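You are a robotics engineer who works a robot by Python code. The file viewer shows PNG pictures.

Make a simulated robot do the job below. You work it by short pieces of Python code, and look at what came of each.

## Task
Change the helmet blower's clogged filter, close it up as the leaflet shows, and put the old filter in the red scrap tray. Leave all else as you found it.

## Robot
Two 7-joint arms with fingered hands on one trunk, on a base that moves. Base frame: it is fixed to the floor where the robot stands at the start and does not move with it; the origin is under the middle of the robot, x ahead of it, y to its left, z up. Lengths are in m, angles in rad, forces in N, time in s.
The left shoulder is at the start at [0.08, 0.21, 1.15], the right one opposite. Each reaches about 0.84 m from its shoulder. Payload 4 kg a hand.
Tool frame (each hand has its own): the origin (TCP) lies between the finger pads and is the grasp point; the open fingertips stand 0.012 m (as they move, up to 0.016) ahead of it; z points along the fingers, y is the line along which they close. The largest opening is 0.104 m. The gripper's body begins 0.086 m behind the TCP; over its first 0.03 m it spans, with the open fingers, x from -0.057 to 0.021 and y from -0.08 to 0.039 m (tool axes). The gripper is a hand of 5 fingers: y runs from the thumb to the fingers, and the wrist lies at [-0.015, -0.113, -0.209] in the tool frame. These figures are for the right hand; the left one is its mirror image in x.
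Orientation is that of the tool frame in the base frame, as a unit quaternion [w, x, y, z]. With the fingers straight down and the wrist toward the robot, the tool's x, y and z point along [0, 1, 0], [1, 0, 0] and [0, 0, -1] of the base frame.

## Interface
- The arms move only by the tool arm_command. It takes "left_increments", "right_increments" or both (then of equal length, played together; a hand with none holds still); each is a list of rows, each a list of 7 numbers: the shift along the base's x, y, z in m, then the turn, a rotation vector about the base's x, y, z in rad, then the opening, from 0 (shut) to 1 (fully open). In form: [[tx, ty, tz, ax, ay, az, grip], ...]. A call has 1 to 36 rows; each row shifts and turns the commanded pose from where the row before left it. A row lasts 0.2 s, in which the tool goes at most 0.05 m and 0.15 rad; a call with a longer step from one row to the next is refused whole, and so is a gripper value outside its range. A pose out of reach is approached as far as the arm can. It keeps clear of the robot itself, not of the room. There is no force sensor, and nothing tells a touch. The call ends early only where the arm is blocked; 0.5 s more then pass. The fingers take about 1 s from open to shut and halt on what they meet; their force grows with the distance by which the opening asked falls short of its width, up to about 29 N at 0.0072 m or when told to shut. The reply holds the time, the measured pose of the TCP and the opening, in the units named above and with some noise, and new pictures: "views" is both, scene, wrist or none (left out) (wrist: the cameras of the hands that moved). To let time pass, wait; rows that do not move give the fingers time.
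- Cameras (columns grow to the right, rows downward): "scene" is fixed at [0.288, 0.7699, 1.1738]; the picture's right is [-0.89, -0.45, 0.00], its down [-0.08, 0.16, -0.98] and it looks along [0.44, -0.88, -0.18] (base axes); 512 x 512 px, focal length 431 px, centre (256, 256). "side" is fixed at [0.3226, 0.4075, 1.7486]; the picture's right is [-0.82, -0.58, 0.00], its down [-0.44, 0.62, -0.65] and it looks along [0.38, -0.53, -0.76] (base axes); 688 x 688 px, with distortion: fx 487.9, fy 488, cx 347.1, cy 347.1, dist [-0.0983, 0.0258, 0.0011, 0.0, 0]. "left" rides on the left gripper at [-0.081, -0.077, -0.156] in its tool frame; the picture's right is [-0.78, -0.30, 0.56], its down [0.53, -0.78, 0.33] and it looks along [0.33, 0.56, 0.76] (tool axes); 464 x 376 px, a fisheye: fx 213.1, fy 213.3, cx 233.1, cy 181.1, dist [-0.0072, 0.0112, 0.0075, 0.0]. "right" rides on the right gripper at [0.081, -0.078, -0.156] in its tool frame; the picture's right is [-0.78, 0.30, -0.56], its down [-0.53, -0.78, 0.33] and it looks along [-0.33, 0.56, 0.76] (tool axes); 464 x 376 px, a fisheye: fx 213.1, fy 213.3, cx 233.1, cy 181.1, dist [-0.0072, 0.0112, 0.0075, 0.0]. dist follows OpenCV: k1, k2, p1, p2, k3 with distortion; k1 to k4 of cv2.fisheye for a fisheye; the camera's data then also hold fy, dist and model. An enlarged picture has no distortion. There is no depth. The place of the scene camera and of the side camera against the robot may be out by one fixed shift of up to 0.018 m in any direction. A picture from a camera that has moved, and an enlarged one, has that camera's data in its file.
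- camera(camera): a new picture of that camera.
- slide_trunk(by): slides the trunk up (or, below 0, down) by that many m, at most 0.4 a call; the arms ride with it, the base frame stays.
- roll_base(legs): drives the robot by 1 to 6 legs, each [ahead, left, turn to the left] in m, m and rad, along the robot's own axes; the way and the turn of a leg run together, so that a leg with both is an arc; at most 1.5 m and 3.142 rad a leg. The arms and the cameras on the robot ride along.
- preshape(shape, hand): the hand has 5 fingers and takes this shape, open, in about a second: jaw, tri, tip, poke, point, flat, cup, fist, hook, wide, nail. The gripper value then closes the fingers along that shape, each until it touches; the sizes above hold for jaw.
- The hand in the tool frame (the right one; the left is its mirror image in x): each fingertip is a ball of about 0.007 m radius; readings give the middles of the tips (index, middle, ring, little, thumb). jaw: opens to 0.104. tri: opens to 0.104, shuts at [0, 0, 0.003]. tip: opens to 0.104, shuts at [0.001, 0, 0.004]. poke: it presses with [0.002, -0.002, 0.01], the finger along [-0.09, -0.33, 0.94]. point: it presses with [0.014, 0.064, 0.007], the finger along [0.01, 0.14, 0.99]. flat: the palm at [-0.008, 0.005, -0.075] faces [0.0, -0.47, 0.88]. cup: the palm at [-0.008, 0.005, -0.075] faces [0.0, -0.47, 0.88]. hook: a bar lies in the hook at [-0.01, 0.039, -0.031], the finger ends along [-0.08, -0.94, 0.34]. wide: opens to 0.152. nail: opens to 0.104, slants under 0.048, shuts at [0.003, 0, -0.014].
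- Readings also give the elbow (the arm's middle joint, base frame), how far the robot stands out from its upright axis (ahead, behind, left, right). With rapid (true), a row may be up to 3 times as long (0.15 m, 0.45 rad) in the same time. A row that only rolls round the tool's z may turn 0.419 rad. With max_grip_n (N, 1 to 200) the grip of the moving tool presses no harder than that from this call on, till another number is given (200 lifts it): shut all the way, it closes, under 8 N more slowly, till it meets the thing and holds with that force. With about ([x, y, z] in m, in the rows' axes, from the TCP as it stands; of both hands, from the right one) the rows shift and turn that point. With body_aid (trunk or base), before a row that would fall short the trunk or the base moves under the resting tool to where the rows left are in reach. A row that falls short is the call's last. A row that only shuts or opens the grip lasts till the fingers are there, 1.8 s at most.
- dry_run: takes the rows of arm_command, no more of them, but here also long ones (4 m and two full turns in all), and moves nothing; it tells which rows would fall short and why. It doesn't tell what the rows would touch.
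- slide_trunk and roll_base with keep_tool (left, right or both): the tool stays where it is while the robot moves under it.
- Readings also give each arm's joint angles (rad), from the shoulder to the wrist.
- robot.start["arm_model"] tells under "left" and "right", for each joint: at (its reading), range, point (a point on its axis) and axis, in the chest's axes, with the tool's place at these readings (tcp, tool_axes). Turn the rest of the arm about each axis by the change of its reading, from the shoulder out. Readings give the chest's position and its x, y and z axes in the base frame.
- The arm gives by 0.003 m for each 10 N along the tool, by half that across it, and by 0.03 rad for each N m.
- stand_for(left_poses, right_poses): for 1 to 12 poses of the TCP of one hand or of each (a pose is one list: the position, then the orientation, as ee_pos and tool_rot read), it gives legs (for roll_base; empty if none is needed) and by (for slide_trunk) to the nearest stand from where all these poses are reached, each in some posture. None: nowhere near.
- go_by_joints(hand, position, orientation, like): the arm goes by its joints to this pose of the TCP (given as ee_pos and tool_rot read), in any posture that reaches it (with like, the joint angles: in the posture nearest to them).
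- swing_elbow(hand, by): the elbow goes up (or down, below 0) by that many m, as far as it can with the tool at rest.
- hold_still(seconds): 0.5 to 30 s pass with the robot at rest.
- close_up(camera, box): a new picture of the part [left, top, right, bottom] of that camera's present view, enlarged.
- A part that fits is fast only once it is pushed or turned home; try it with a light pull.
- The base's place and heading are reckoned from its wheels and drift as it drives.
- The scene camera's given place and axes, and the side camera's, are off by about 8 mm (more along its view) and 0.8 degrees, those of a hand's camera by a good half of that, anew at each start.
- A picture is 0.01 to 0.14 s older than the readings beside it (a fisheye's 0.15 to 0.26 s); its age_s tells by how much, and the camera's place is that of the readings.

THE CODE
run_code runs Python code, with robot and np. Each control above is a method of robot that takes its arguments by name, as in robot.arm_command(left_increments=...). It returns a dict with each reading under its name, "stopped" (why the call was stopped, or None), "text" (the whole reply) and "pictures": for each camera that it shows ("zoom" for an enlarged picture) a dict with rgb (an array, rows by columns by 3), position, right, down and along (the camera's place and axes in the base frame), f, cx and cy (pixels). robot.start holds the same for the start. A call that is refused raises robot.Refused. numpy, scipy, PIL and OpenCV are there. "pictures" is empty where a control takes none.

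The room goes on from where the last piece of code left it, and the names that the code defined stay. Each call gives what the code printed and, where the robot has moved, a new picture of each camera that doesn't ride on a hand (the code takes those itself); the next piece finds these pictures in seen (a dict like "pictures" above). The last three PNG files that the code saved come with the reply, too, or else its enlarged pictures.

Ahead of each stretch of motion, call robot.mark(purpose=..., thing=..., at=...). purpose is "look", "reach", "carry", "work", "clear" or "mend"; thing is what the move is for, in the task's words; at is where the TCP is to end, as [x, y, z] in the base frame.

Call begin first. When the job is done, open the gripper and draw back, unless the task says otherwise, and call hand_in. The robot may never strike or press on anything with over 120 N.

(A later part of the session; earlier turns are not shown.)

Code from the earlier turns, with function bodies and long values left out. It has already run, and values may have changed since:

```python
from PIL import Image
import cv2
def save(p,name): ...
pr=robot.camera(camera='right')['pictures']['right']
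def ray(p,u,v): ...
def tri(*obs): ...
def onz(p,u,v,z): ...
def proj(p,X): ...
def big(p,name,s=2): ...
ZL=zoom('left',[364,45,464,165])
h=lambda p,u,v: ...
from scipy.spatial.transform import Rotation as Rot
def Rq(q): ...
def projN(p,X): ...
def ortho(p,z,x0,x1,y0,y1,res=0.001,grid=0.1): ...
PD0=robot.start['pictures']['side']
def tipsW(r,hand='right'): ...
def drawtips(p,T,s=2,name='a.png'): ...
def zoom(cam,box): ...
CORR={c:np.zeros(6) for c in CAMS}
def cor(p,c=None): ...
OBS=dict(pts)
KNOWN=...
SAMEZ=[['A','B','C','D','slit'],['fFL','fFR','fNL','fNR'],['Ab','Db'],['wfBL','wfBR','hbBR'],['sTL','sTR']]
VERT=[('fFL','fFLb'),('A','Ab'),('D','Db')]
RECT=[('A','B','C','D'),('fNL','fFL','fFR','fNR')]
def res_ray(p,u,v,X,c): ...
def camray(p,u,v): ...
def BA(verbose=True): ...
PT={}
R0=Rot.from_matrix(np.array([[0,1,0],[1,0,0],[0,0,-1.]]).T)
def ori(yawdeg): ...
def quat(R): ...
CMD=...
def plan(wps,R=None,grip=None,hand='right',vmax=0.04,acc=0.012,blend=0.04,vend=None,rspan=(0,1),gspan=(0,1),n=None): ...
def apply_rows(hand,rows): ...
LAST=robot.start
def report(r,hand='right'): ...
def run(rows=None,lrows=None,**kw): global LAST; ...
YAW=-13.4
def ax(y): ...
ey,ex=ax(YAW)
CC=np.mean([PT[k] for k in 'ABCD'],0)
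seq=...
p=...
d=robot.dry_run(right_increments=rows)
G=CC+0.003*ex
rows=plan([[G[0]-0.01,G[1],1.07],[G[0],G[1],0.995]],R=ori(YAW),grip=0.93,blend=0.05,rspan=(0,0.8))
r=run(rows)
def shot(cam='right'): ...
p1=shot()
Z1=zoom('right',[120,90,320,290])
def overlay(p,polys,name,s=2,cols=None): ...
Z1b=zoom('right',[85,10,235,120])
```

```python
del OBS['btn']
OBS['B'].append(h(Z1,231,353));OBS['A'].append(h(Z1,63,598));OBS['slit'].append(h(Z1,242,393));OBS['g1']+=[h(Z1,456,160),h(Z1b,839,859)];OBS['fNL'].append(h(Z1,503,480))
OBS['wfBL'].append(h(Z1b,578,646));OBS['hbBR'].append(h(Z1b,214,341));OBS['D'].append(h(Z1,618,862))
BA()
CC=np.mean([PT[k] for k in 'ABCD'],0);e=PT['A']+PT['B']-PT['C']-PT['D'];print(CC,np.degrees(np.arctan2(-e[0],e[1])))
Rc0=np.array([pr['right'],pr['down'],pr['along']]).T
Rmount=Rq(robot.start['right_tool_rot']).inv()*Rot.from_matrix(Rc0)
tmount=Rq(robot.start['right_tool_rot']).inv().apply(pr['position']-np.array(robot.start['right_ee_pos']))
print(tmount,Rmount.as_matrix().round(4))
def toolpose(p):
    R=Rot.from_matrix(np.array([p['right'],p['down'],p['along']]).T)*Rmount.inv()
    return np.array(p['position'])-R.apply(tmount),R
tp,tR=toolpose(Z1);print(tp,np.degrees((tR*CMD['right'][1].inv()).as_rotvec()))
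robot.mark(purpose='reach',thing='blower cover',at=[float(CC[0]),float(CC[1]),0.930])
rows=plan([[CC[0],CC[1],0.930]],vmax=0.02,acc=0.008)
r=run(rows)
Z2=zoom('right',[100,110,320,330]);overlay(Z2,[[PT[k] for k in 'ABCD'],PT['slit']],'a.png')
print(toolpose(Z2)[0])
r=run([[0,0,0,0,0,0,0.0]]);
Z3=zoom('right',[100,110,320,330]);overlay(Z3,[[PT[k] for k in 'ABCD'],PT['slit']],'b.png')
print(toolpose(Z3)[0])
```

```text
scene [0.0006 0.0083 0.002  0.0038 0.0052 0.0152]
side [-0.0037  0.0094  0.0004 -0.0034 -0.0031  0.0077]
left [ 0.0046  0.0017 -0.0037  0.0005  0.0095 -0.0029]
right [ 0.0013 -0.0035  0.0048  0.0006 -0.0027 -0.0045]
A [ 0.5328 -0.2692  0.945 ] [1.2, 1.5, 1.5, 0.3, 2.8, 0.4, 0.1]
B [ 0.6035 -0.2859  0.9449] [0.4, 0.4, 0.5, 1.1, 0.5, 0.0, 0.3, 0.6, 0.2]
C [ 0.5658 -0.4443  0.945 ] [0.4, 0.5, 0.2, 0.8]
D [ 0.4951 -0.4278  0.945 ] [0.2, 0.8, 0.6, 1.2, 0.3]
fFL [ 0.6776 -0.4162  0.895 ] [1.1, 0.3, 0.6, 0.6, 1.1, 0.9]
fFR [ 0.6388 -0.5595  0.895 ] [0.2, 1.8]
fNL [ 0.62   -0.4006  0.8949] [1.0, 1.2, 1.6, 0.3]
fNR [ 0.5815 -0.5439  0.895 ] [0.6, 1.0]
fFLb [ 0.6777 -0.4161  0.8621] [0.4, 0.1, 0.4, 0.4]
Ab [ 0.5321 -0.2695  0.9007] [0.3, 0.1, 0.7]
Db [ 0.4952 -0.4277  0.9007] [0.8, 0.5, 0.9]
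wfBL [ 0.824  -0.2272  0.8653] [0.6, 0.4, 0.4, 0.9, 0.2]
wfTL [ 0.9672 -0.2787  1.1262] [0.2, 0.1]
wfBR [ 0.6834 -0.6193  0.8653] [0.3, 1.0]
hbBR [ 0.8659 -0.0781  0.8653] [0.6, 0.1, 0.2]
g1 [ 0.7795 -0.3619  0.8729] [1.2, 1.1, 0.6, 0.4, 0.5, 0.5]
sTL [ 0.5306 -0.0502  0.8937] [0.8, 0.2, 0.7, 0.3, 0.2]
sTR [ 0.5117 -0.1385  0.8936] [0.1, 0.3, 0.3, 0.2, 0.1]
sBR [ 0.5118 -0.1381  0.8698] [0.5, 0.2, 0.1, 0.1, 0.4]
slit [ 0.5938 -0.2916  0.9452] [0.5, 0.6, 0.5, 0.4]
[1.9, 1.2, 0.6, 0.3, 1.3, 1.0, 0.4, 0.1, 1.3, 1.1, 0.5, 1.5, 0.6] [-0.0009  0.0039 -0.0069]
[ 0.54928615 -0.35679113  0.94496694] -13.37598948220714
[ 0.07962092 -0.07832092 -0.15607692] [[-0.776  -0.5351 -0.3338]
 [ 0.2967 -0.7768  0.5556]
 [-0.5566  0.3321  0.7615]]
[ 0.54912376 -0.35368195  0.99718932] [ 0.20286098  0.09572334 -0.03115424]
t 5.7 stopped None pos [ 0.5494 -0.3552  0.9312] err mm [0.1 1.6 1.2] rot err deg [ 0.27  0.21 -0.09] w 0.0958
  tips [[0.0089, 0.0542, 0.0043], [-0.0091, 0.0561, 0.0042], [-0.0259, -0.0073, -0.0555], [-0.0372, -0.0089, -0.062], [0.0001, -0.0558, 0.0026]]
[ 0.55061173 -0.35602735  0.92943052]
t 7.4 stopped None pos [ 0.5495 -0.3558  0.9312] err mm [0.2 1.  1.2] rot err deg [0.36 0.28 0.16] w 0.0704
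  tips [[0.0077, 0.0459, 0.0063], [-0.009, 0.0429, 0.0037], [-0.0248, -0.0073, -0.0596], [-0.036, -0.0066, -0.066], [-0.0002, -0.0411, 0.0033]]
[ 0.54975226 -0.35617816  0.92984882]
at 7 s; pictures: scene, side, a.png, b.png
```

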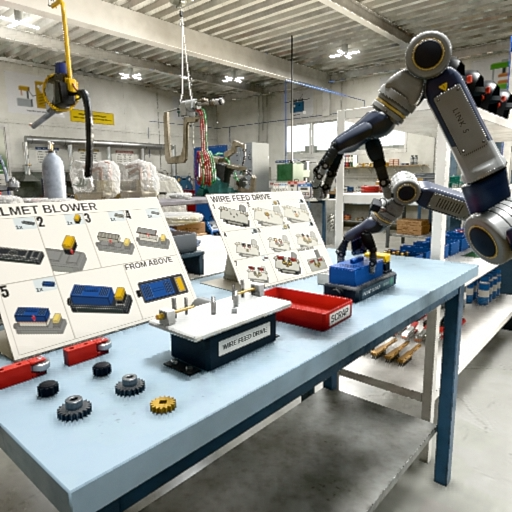

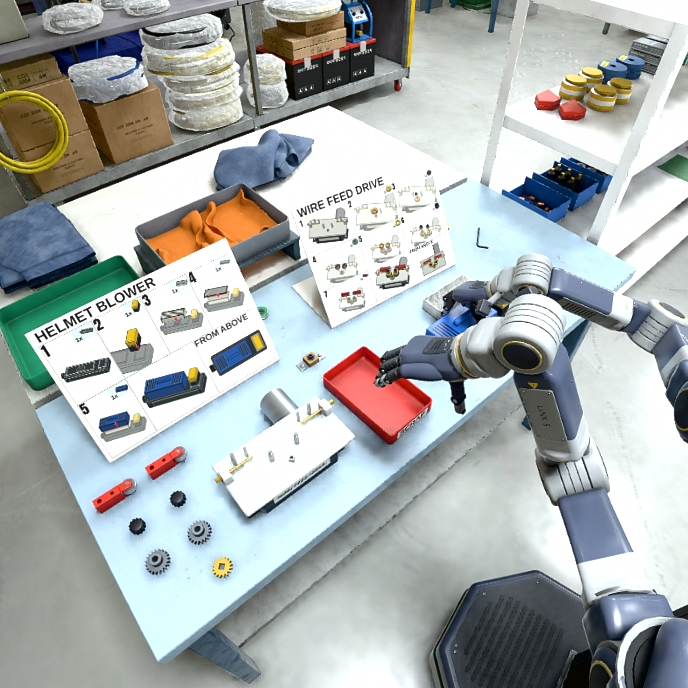

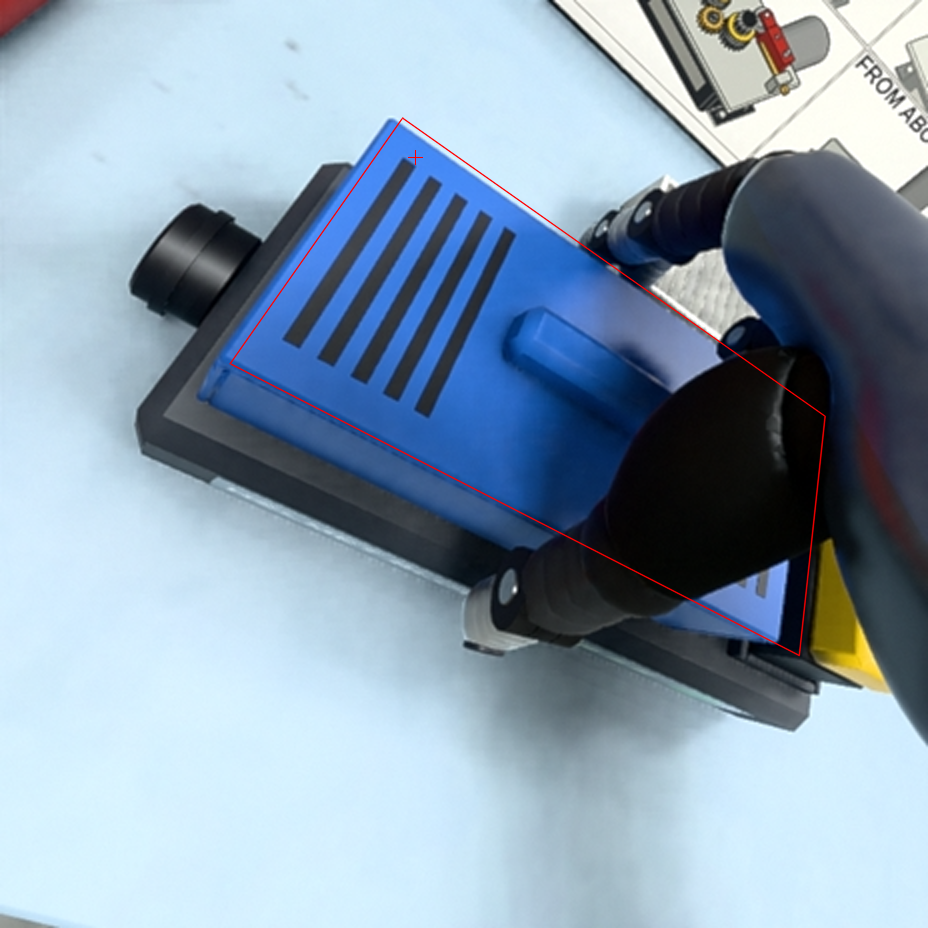

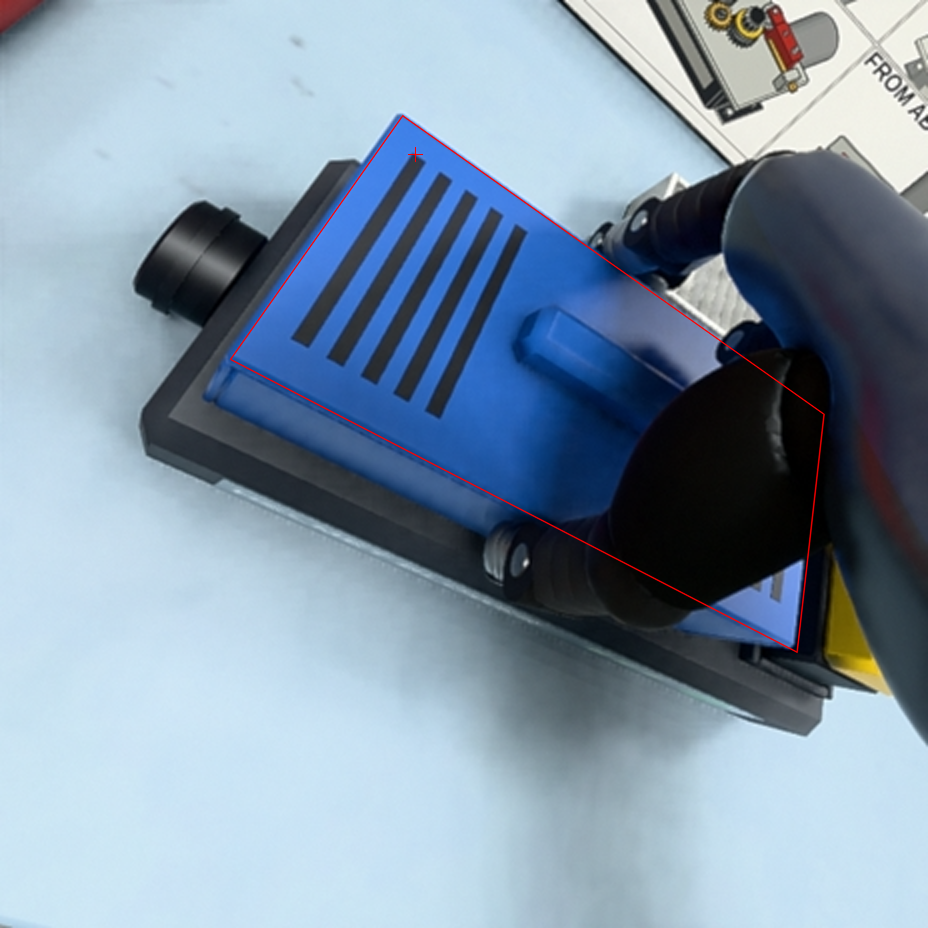

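```python
Z3=zoom('right',[100,110,320,330]);print(toolpose(Z3)[0])
robot.mark(purpose='work',thing='blower cover',at=[float(CC[0]),float(CC[1]),0.948])
r=run([[0,0,dz,0,0,0,0.0] for dz in (0.002,0.003,0.004,0.005,0.004)])
s=zoom('scene',[305,215,405,315]);big(s,'a.png')
Z4=zoom('right',[100,110,320,330]);overlay(Z4,[[PT[k] for k in 'ABCD'],PT['slit']],'b.png')
```

```text
[ 0.54975226 -0.35617816  0.92984882]
t 8.9 stopped None pos [ 0.5487 -0.3571  0.9491] err mm [-0.6 -0.3  1.1] rot err deg [0.25 0.05 0.08] w 0.0662
  tips [[0.0077, 0.0443, 0.006], [-0.008, 0.0442, 0.0033], [-0.0242, -0.005, -0.0664], [-0.0372, -0.0061, -0.0712], [0.0011, -0.0398, 0.0028]]
at 9 s; pictures: scene, side, a.png, b.png
```

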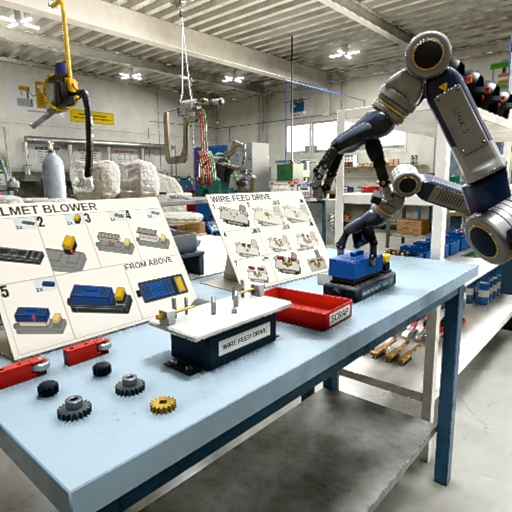

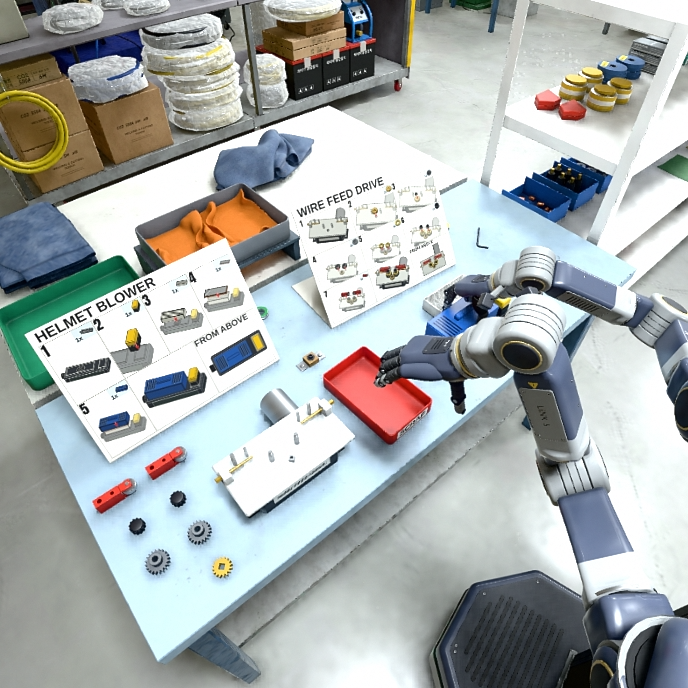

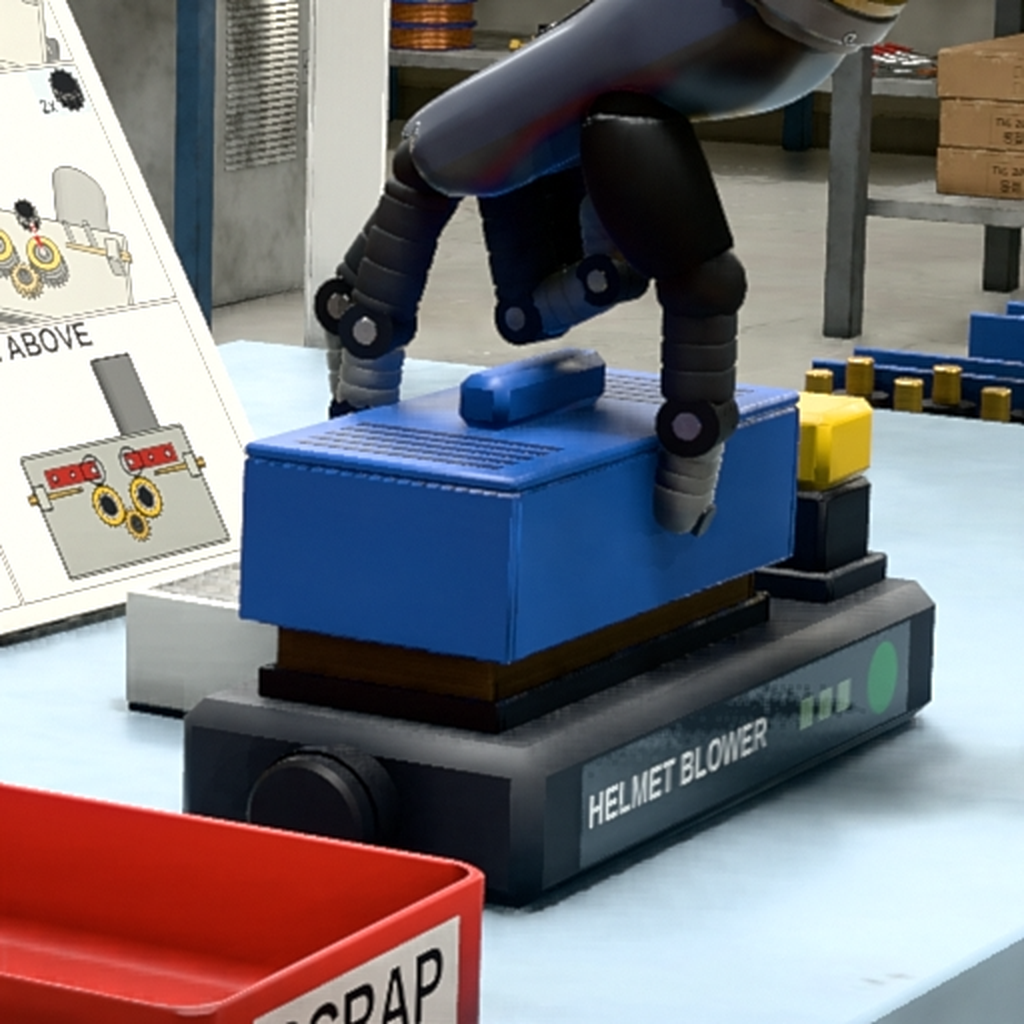

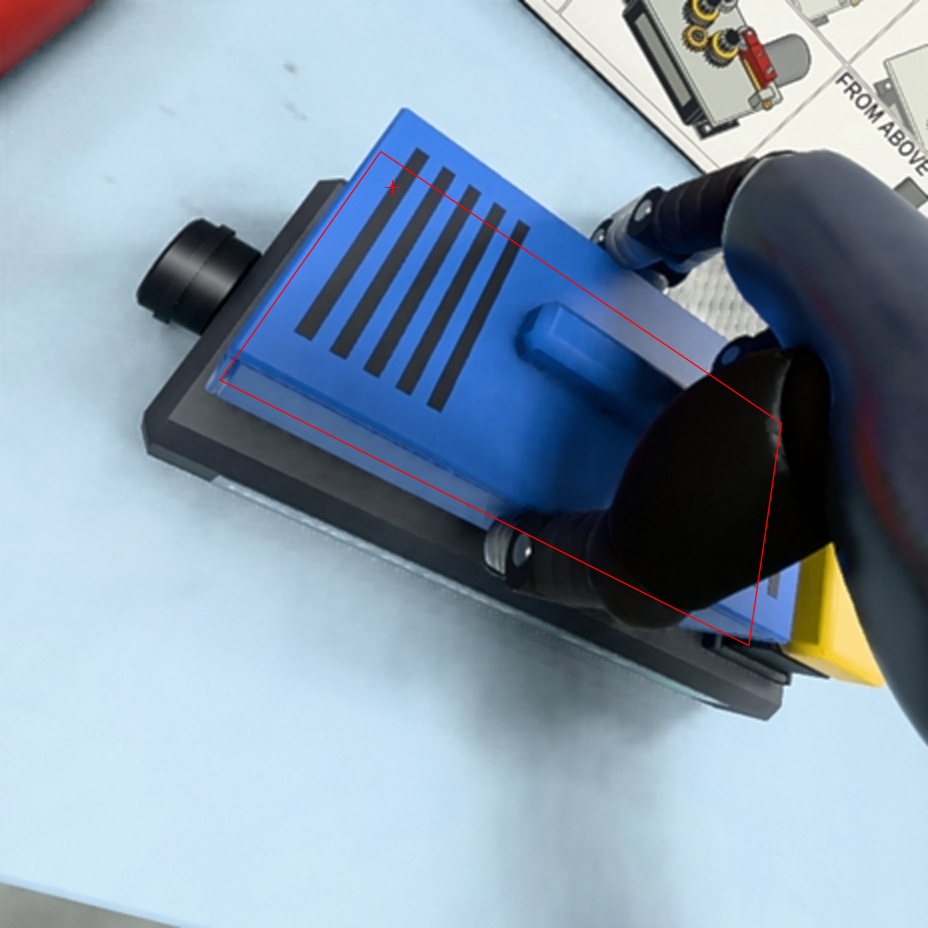

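```python
PARK=0.56*ey-0.50*ex;print(PARK)
robot.mark(purpose='carry',thing='blower cover',at=[float(PARK[0]),float(PARK[1]),0.890])
c=CMD['right'][0]
rows=plan([[c[0],c[1],1.025],[PARK[0],PARK[1],1.015],[PARK[0],PARK[1],0.890]],vmax=0.04,acc=0.008,vend=0.005,blend=0.035)
print(len(rows))
r=run(rows)
```

```text
[ 0.42888054 -0.61616677  0.        ]
18
t 12.7 stopped None pos [ 0.4281 -0.6161  0.8905] err mm [-0.8  0.1  0.5] rot err deg [0.34 0.12 0.08] w 0.0651
  tips [[0.0081, 0.0468, 0.0058], [-0.0088, 0.0445, 0.0039], [-0.0247, -0.0037, -0.0654], [-0.0372, -0.0061, -0.0712], [-0.0004, -0.0391, 0.0024]]
at 13 s; pictures: scene, side
```

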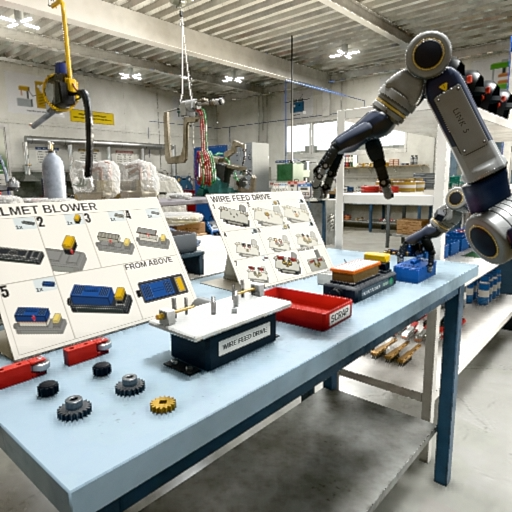

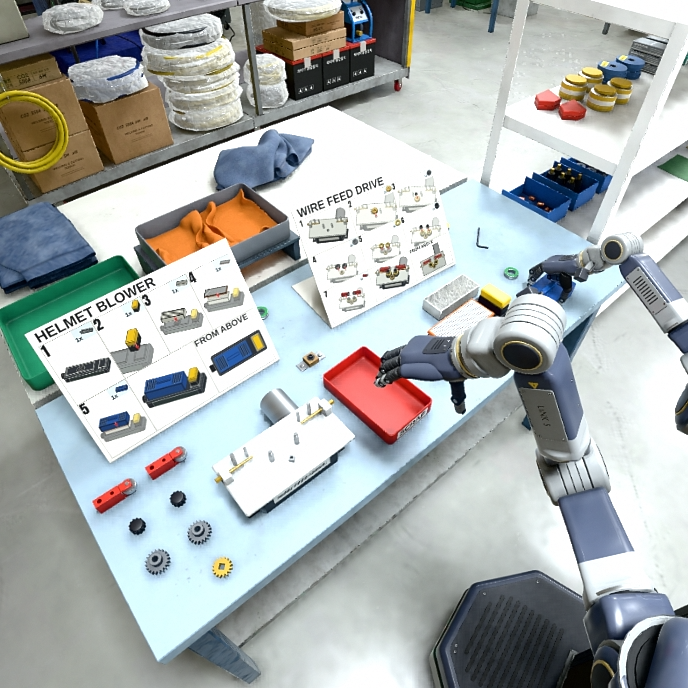

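```python
S5=zoom('scene',[315,235,405,325]);big(S5,'a.png')
D5=zoom('side',[405,255,525,375]);big(D5,'b.png')
Z5=zoom('right',[100,110,320,330]);print(toolpose(Z5)[0]);big(Z5,'c.png')
```

```text
[ 0.42795458 -0.61515911  0.89050494]
at 13 s; pictures: a.png, b.png, c.png
```

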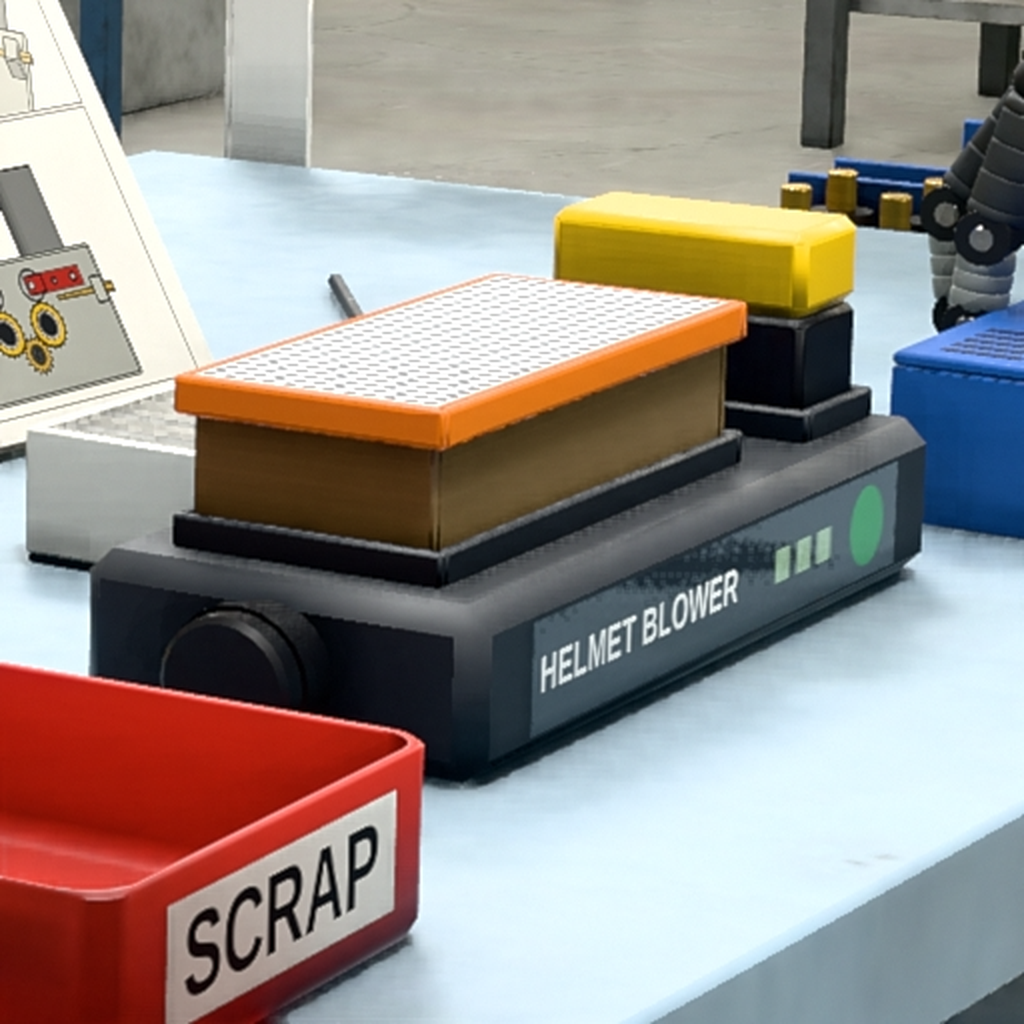

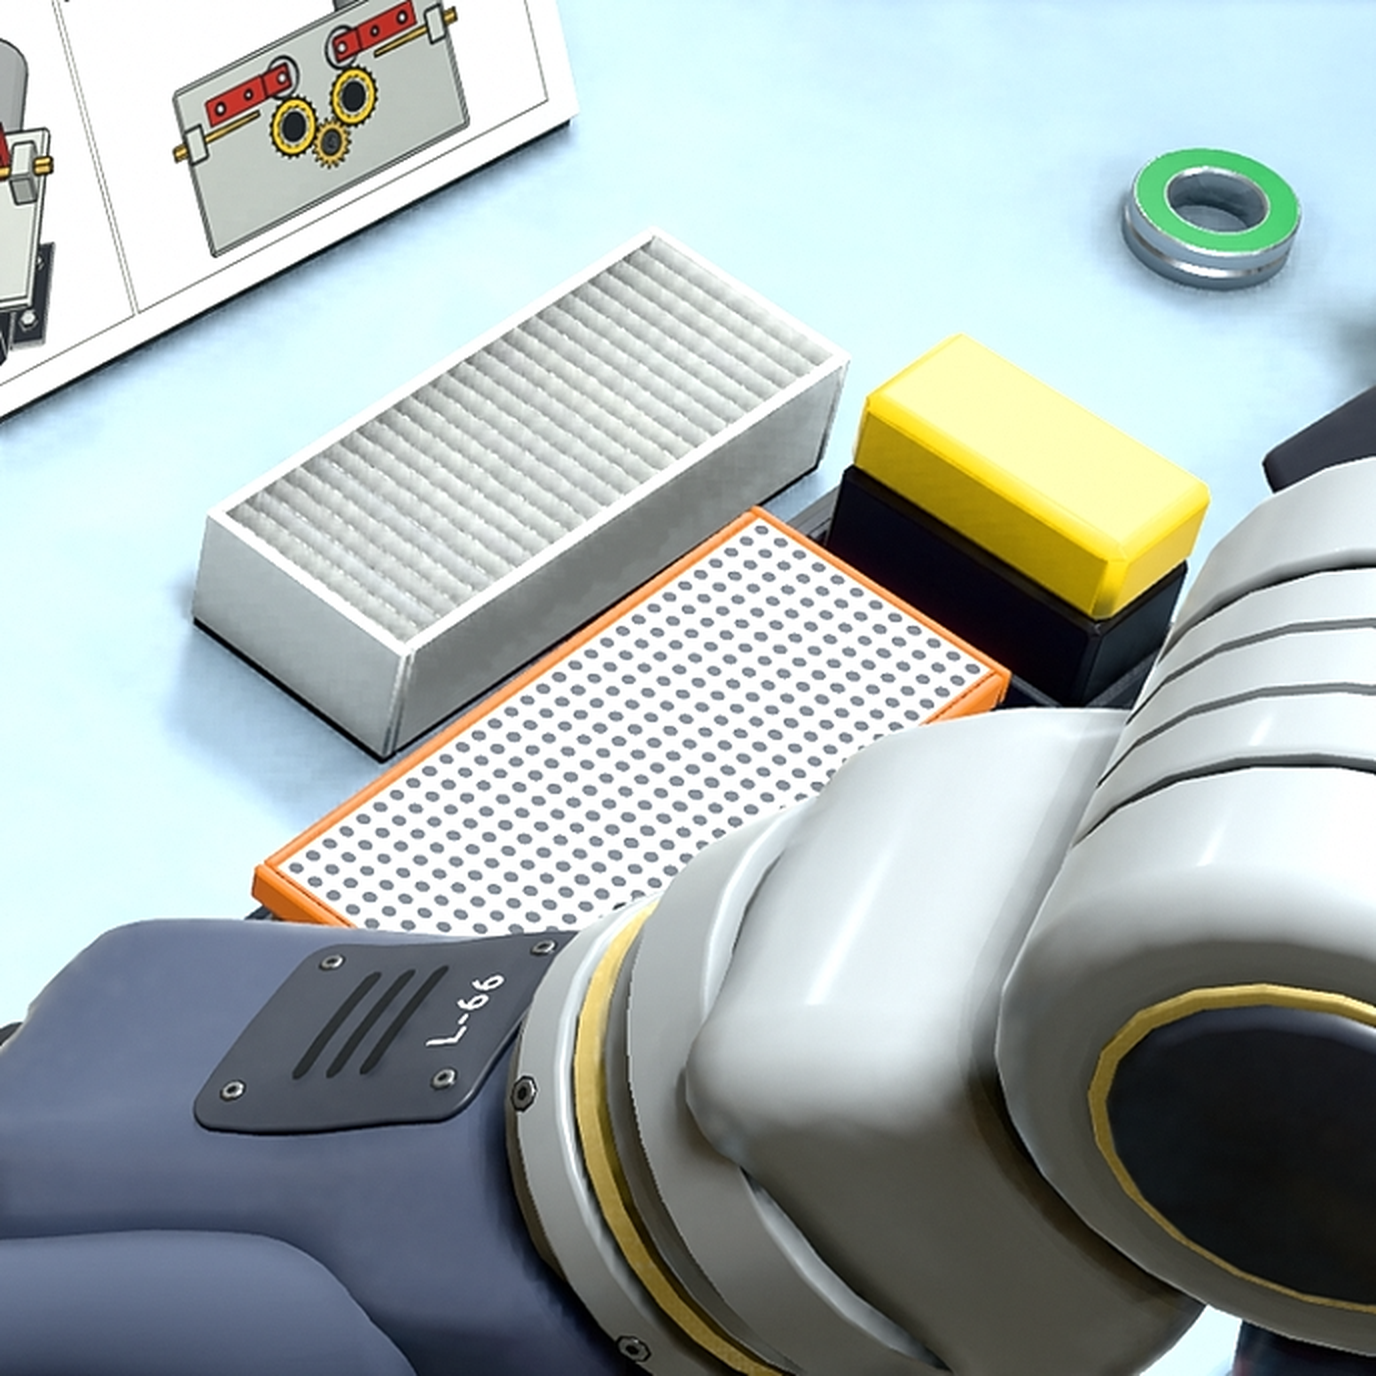

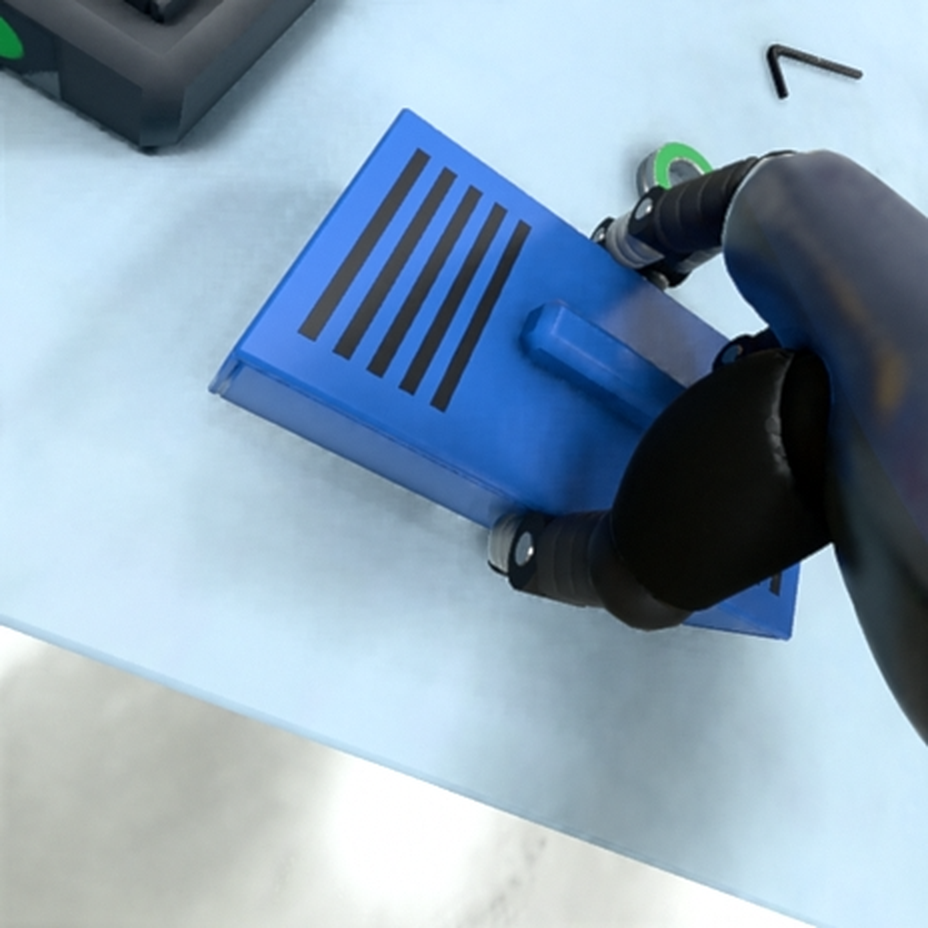

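```python
L5=zoom('left',[364,55,464,165]);big(L5,'a.png')
R5=zoom('right',[70,10,230,130]);big(R5,'b.png')
def ctri(*o): return tri(*[(cor(p),u,v) for p,u,v in o])
print('B',ctri(h(S5,176,377),h(D5,258,866)))
print('C',ctri(h(S5,497,273),h(D5,755,506)))
print('D',ctri(h(S5,746,302),h(D5,1009,673)))
print('Bb',ctri(h(S5,175,411),h(D5,252,896)))
```

```text
B (array([ 0.6012, -0.2891,  0.9393]), [0.0001, 0.0001])
C (array([ 0.5641, -0.4387,  0.9403]), [0.0004, 0.0004])
D (array([ 0.5   , -0.4231,  0.9403]), [0.0001, 0.0001])
Bb (array([ 0.6009, -0.2879,  0.9317]), [0.0002, 0.0002])
at 13 s; pictures: a.png, b.png
```

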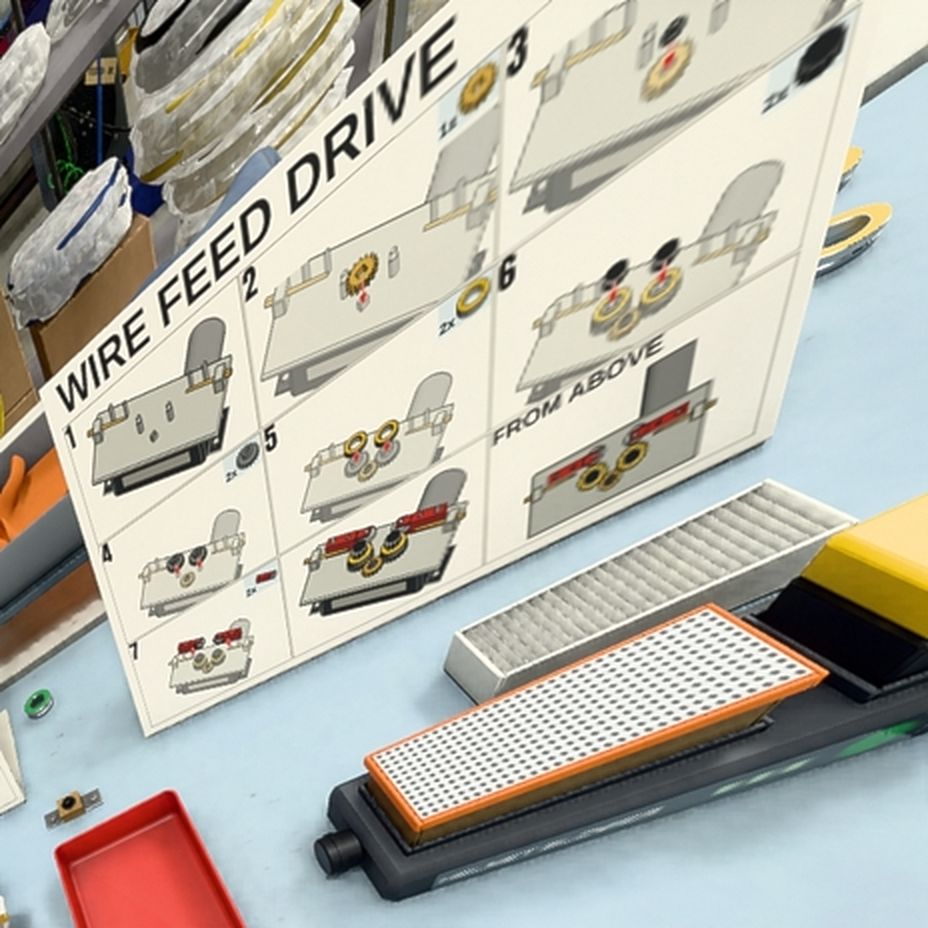

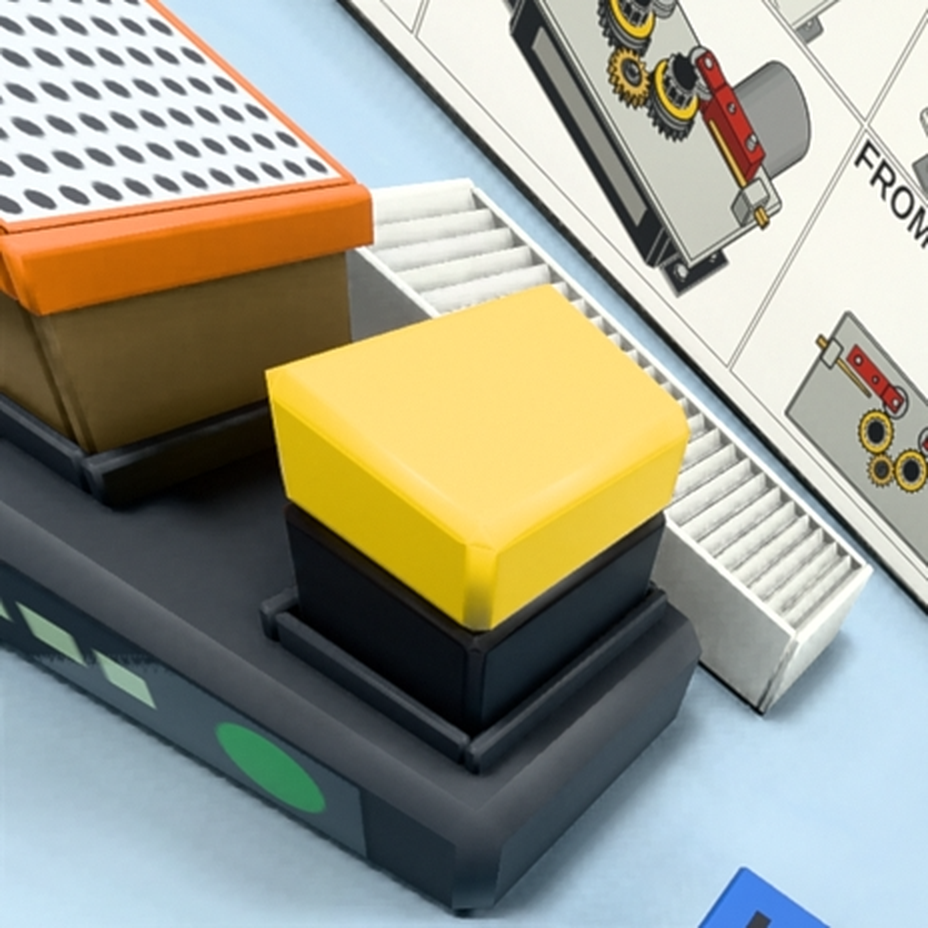

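```python
OBS['fFL']+=[h(R5,470,178),h(D5,207,515),h(S5,27,430)];OBS['fFR']=[h(ZL,768,481),h(R5,871,567),h(D5,654,226)];OBS['fNR']+=[h(R5,791,638),h(D5,851,358)];OBS['fNL']+=[h(D5,405,651)]
OBS['fFLb']+=[h(D5,193,615),h(S5,28,552)]
OBS['sA']=[h(S5,441,408),h(L5,418,829)];OBS['sB']=[h(S5,176,377),h(D5,258,866),h(L5,365,759)];OBS['sC']=[h(S5,497,273),h(D5,755,506),h(L5,709,604),h(R5,366,185)];OBS['sD']=[h(S5,746,302),h(D5,1009,673),h(L5,829,676)]
OBS['sDb']=[h(S5,746,336),h(R5,44,315)]
SAMEZ.append(['sA','sB','sC','sD']);RECT.append(('sA','sB','sC','sD'));VERT.append(('sD','sDb'))
BA()
def rect(keys):
    A,B,C,D=[PT[k] for k in keys];c=(A+B+C+D)/4;e=(A+B-C-D)/2;w=(B+C-A-D)/2
    return c,np.degrees(np.arctan2(-e[0],e[1])),np.linalg.norm(e),np.linalg.norm(w)
print(rect(['sA','sB','sC','sD']),rect(['fNL','fFL','fFR','fNR']),rect('ABCD'))
SC=rect(['sA','sB','sC','sD'])[0]
robot.mark(purpose='clear',thing='blower cover',at=[float(PARK[0]),float(PARK[1]),0.99])
r=run([[0,0,0,0,0,0,0.88]])
robot.mark(purpose='reach',thing='filter screen',at=[float(SC[0]),float(SC[1]),0.940])
c=CMD['right'][0]
rows=plan([[c[0],c[1],1.01],[SC[0],SC[1],1.005],[SC[0],SC[1],0.968]],grip=0.80,gspan=(0.3,0.7),vmax=0.045,acc=0.012,vend=0.008,blend=0.04)
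r=run(rows)
```

```text
scene [0.0002 0.0063 0.0019 0.0018 0.0057 0.0162]
side [-0.0033  0.0057 -0.0006 -0.0069 -0.0036  0.01  ]
left [ 0.0047  0.0011 -0.0044 -0.0007  0.0077 -0.0009]
right [ 0.0015 -0.0034  0.0045 -0.0002 -0.0043 -0.0032]
A [ 0.5326 -0.269   0.9448] [1.3, 1.6, 1.7, 0.2, 3.0, 0.4, 0.2]
B [ 0.6033 -0.2857  0.9446] [0.4, 0.4, 0.6, 1.0, 0.5, 0.2, 0.2, 0.6, 0.2]
C [ 0.5654 -0.4441  0.9446] [0.4, 0.4, 0.4, 0.6]
D [ 0.4947 -0.4275  0.9447] [0.3, 0.8, 0.1, 1.4, 0.3]
fFL [ 0.6773 -0.4161  0.8945] [0.9, 0.3, 0.6, 1.1, 1.6, 1.2, 0.1, 1.2, 0.7]
fFR [ 0.6377 -0.5575  0.8947] [0.9, 0.3, 0.7]
fNL [ 0.6196 -0.4     0.8947] [0.8, 1.0, 1.4, 0.5, 1.1]
fNR [ 0.5801 -0.5409  0.8947] [1.4, 1.6, 1.0, 1.0]
fFLb [ 0.6774 -0.4159  0.8614] [0.5, 0.2, 0.6, 0.4, 0.3, 0.7]
Ab [ 0.532  -0.2692  0.9004] [0.4, 0.2, 0.7]
Db [ 0.4949 -0.4275  0.9002] [0.8, 0.5, 0.8]
wfBL [ 0.8241 -0.2269  0.865 ] [0.7, 0.5, 0.4, 0.8, 0.1]
wfTL [ 0.967  -0.2791  1.1259] [0.1, 0.0]
wfBR [ 0.6824 -0.6178  0.865 ] [0.3, 1.0]
hbBR [ 0.8665 -0.0776  0.8651] [0.5, 0.2, 0.3]
g1 [ 0.7795 -0.3618  0.8723] [1.5, 1.2, 0.5, 0.5, 0.6, 0.6]
sTL [ 0.5306 -0.0497  0.8938] [0.9, 0.3, 0.7, 0.2, 0.2]
sTR [ 0.5115 -0.1381  0.8937] [0.1, 0.2, 0.1, 0.2, 0.3]
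sBR [ 0.5117 -0.1376  0.8697] [0.6, 0.2, 0.1, 0.1, 0.4]
slit [ 0.5937 -0.2914  0.9449] [0.6, 0.7, 0.5, 0.4]
sA [ 0.5354 -0.2713  0.9385] [2.2, 0.6]
sB [ 0.6001 -0.2866  0.9387] [0.7, 1.8, 0.3]
sC [ 0.5644 -0.4393  0.9385] [1.1, 0.1, 0.5, 0.1]
sD [ 0.4996 -0.4241  0.9384] [0.9, 0.3, 0.9]
sDb [ 0.5002 -0.4256  0.9307] [0.4, 0.4]
[2.3, 1.0, 0.9, 0.5, 1.3, 1.5, 0.7, 0.7, 2.1, 0.6, 0.7, 1.1, 0.1] [-0.0001  0.0026 -0.0048]
(array([ 0.54989158, -0.35532402,  0.93852332]), np.float64(-13.192180295099481), np.float64(0.15685594151277318), np.float64(0.0664947626006681)) (array([ 0.62867215, -0.47861075,  0.89465533]), np.float64(-15.65667617712666), np.float64(0.14657182313515243), np.float64(0.05997942958566467)) (array([ 0.54901718, -0.35656865,  0.94467819]), np.float64(-13.457683736488194), np.float64(0.16292913973795234), np.float64(0.07261021424695036))
t 14.2 stopped None pos [ 0.4274 -0.6164  0.891 ] err mm [-1.5 -0.2  1. ] rot err deg [0.25 0.05 0.08] w 0.0938
  tips [[0.0085, 0.056, 0.0042], [-0.0089, 0.053, 0.0043], [-0.0242, -0.0067, -0.056], [-0.0369, -0.0069, -0.0628], [0.0007, -0.0541, 0.0028]]
t 17.4 stopped None pos [ 0.5487 -0.3549  0.9719] err mm [-1.2  0.4  3.9] rot err deg [0.34 0.12 0.16] w 0.0835
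  tips [[0.0094, 0.0495, 0.0044], [-0.0086, 0.049, 0.0035], [-0.0249, -0.0074, -0.055], [-0.0376, -0.0077, -0.062], [0.0, -0.0497, 0.0028]]
at 17 s; pictures: scene, side
```

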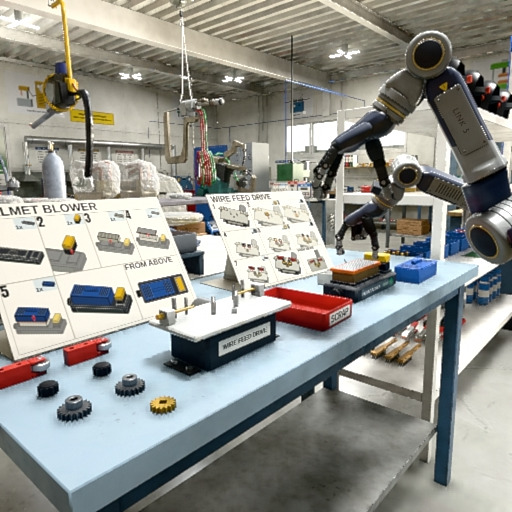

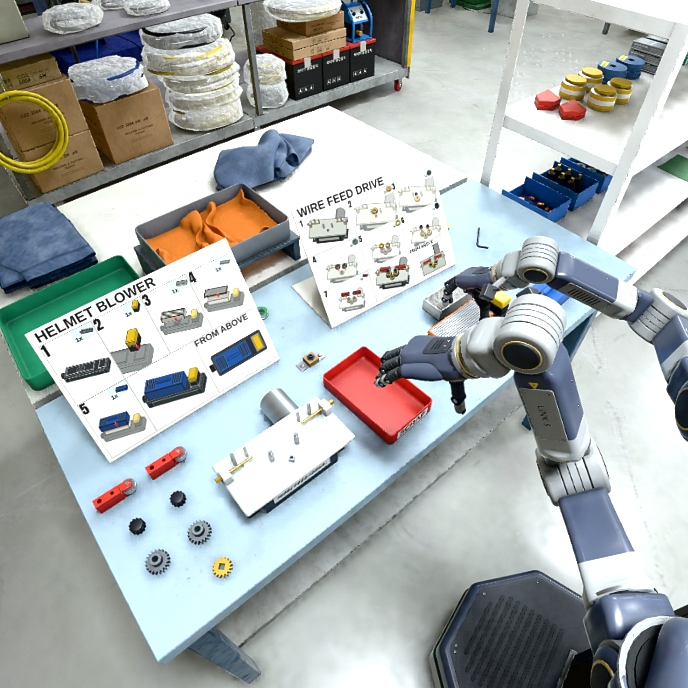

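```python
Z6=zoom('right',[100,110,320,330]);print(toolpose(Z6)[0]);overlay(Z6,[[PT[k] for k in ('sA','sB','sC','sD')]],'a.png',cols=[(0,0,255)])
S6=zoom('scene',[315,225,445,315]);big(S6,'b.png')
```

```text
[ 0.55034903 -0.35385337  0.9704729 ]
at 17 s; pictures: a.png, b.png
```

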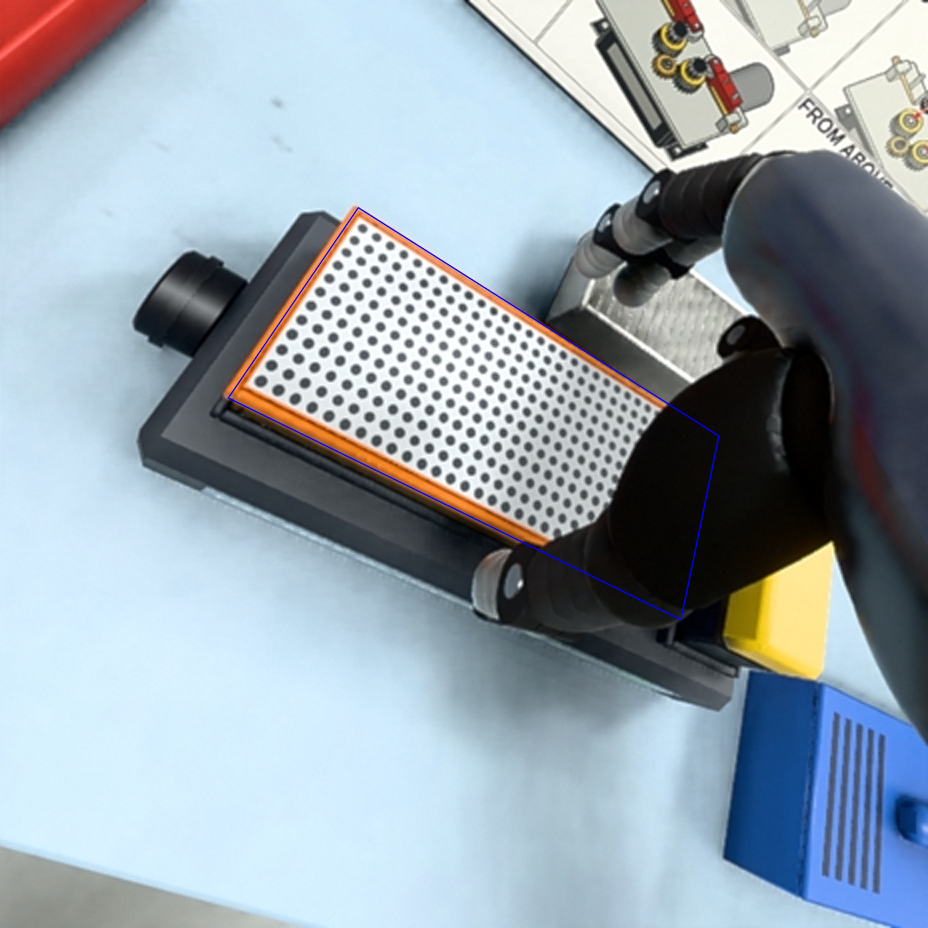

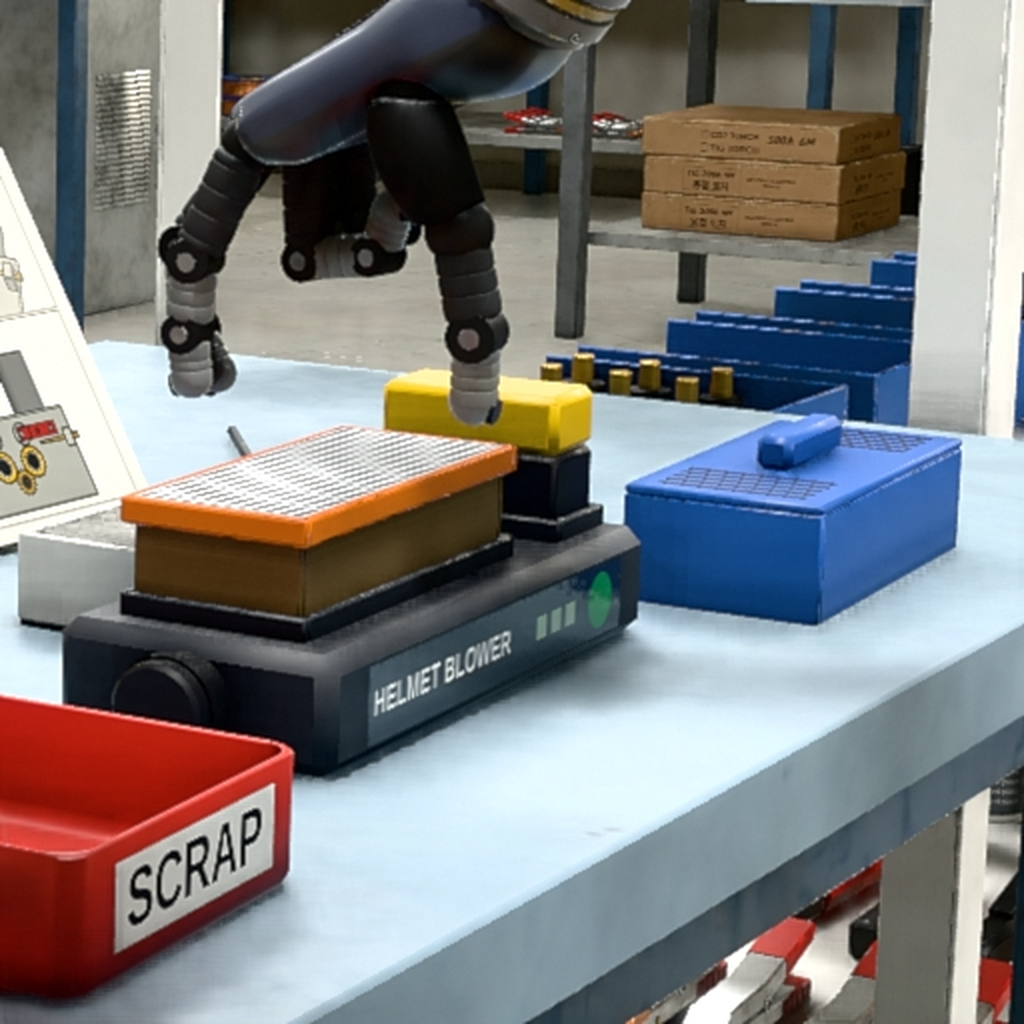

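```python
OBS['sA']+=[h(Z6,228,391),h(S6,304,517)];OBS['sB']+=[h(Z6,356,207),h(S6,122,496)];OBS['sC']+=[h(S6,343,426)];OBS['sD']+=[h(S6,516,446)];OBS['g1']+=[h(Z6,538,42)]
T6=tipsW(LAST);T6+=toolpose(Z6)[0]-np.array(LAST['right_ee_pos'])
KNOWN+=[(T6[4],h(S6,474,403)),(T6[0],h(S6,190,377)),(T6[0],h(Z6,596,256)),(T6[1],h(Z6,636,285))]
BA(False);print(CORR['right'].round(4),rect(['sA','sB','sC','sD']),PT['sDb'])
SC=rect(['sA','sB','sC','sD'])[0]
tg=SC-0.0005*ey
rows=plan([[tg[0],tg[1],SC[2]+0.0003]],vmax=0.012,acc=0.006,vend=0.003)
r=run(rows)
```

```text
[ 0.0012 -0.0039  0.0048 -0.0007 -0.0041 -0.0037] (array([ 0.55066078, -0.35490409,  0.93824373]), np.float64(-13.282620662992976), np.float64(0.15727133265445425), np.float64(0.06573254114736787)) [ 0.50095393 -0.42517321  0.93001359]
t 18.9 stopped None pos [ 0.55   -0.3545  0.9402] err mm [-0.2  0.3  1.7] rot err deg [0.25 0.05 0.08] w 0.0835
  tips [[0.0094, 0.0495, 0.0044], [-0.0086, 0.049, 0.0035], [-0.0249, -0.0074, -0.055], [-0.0376, -0.0077, -0.062], [0.0, -0.0497, 0.0028]]
at 19 s; pictures: scene, side
```

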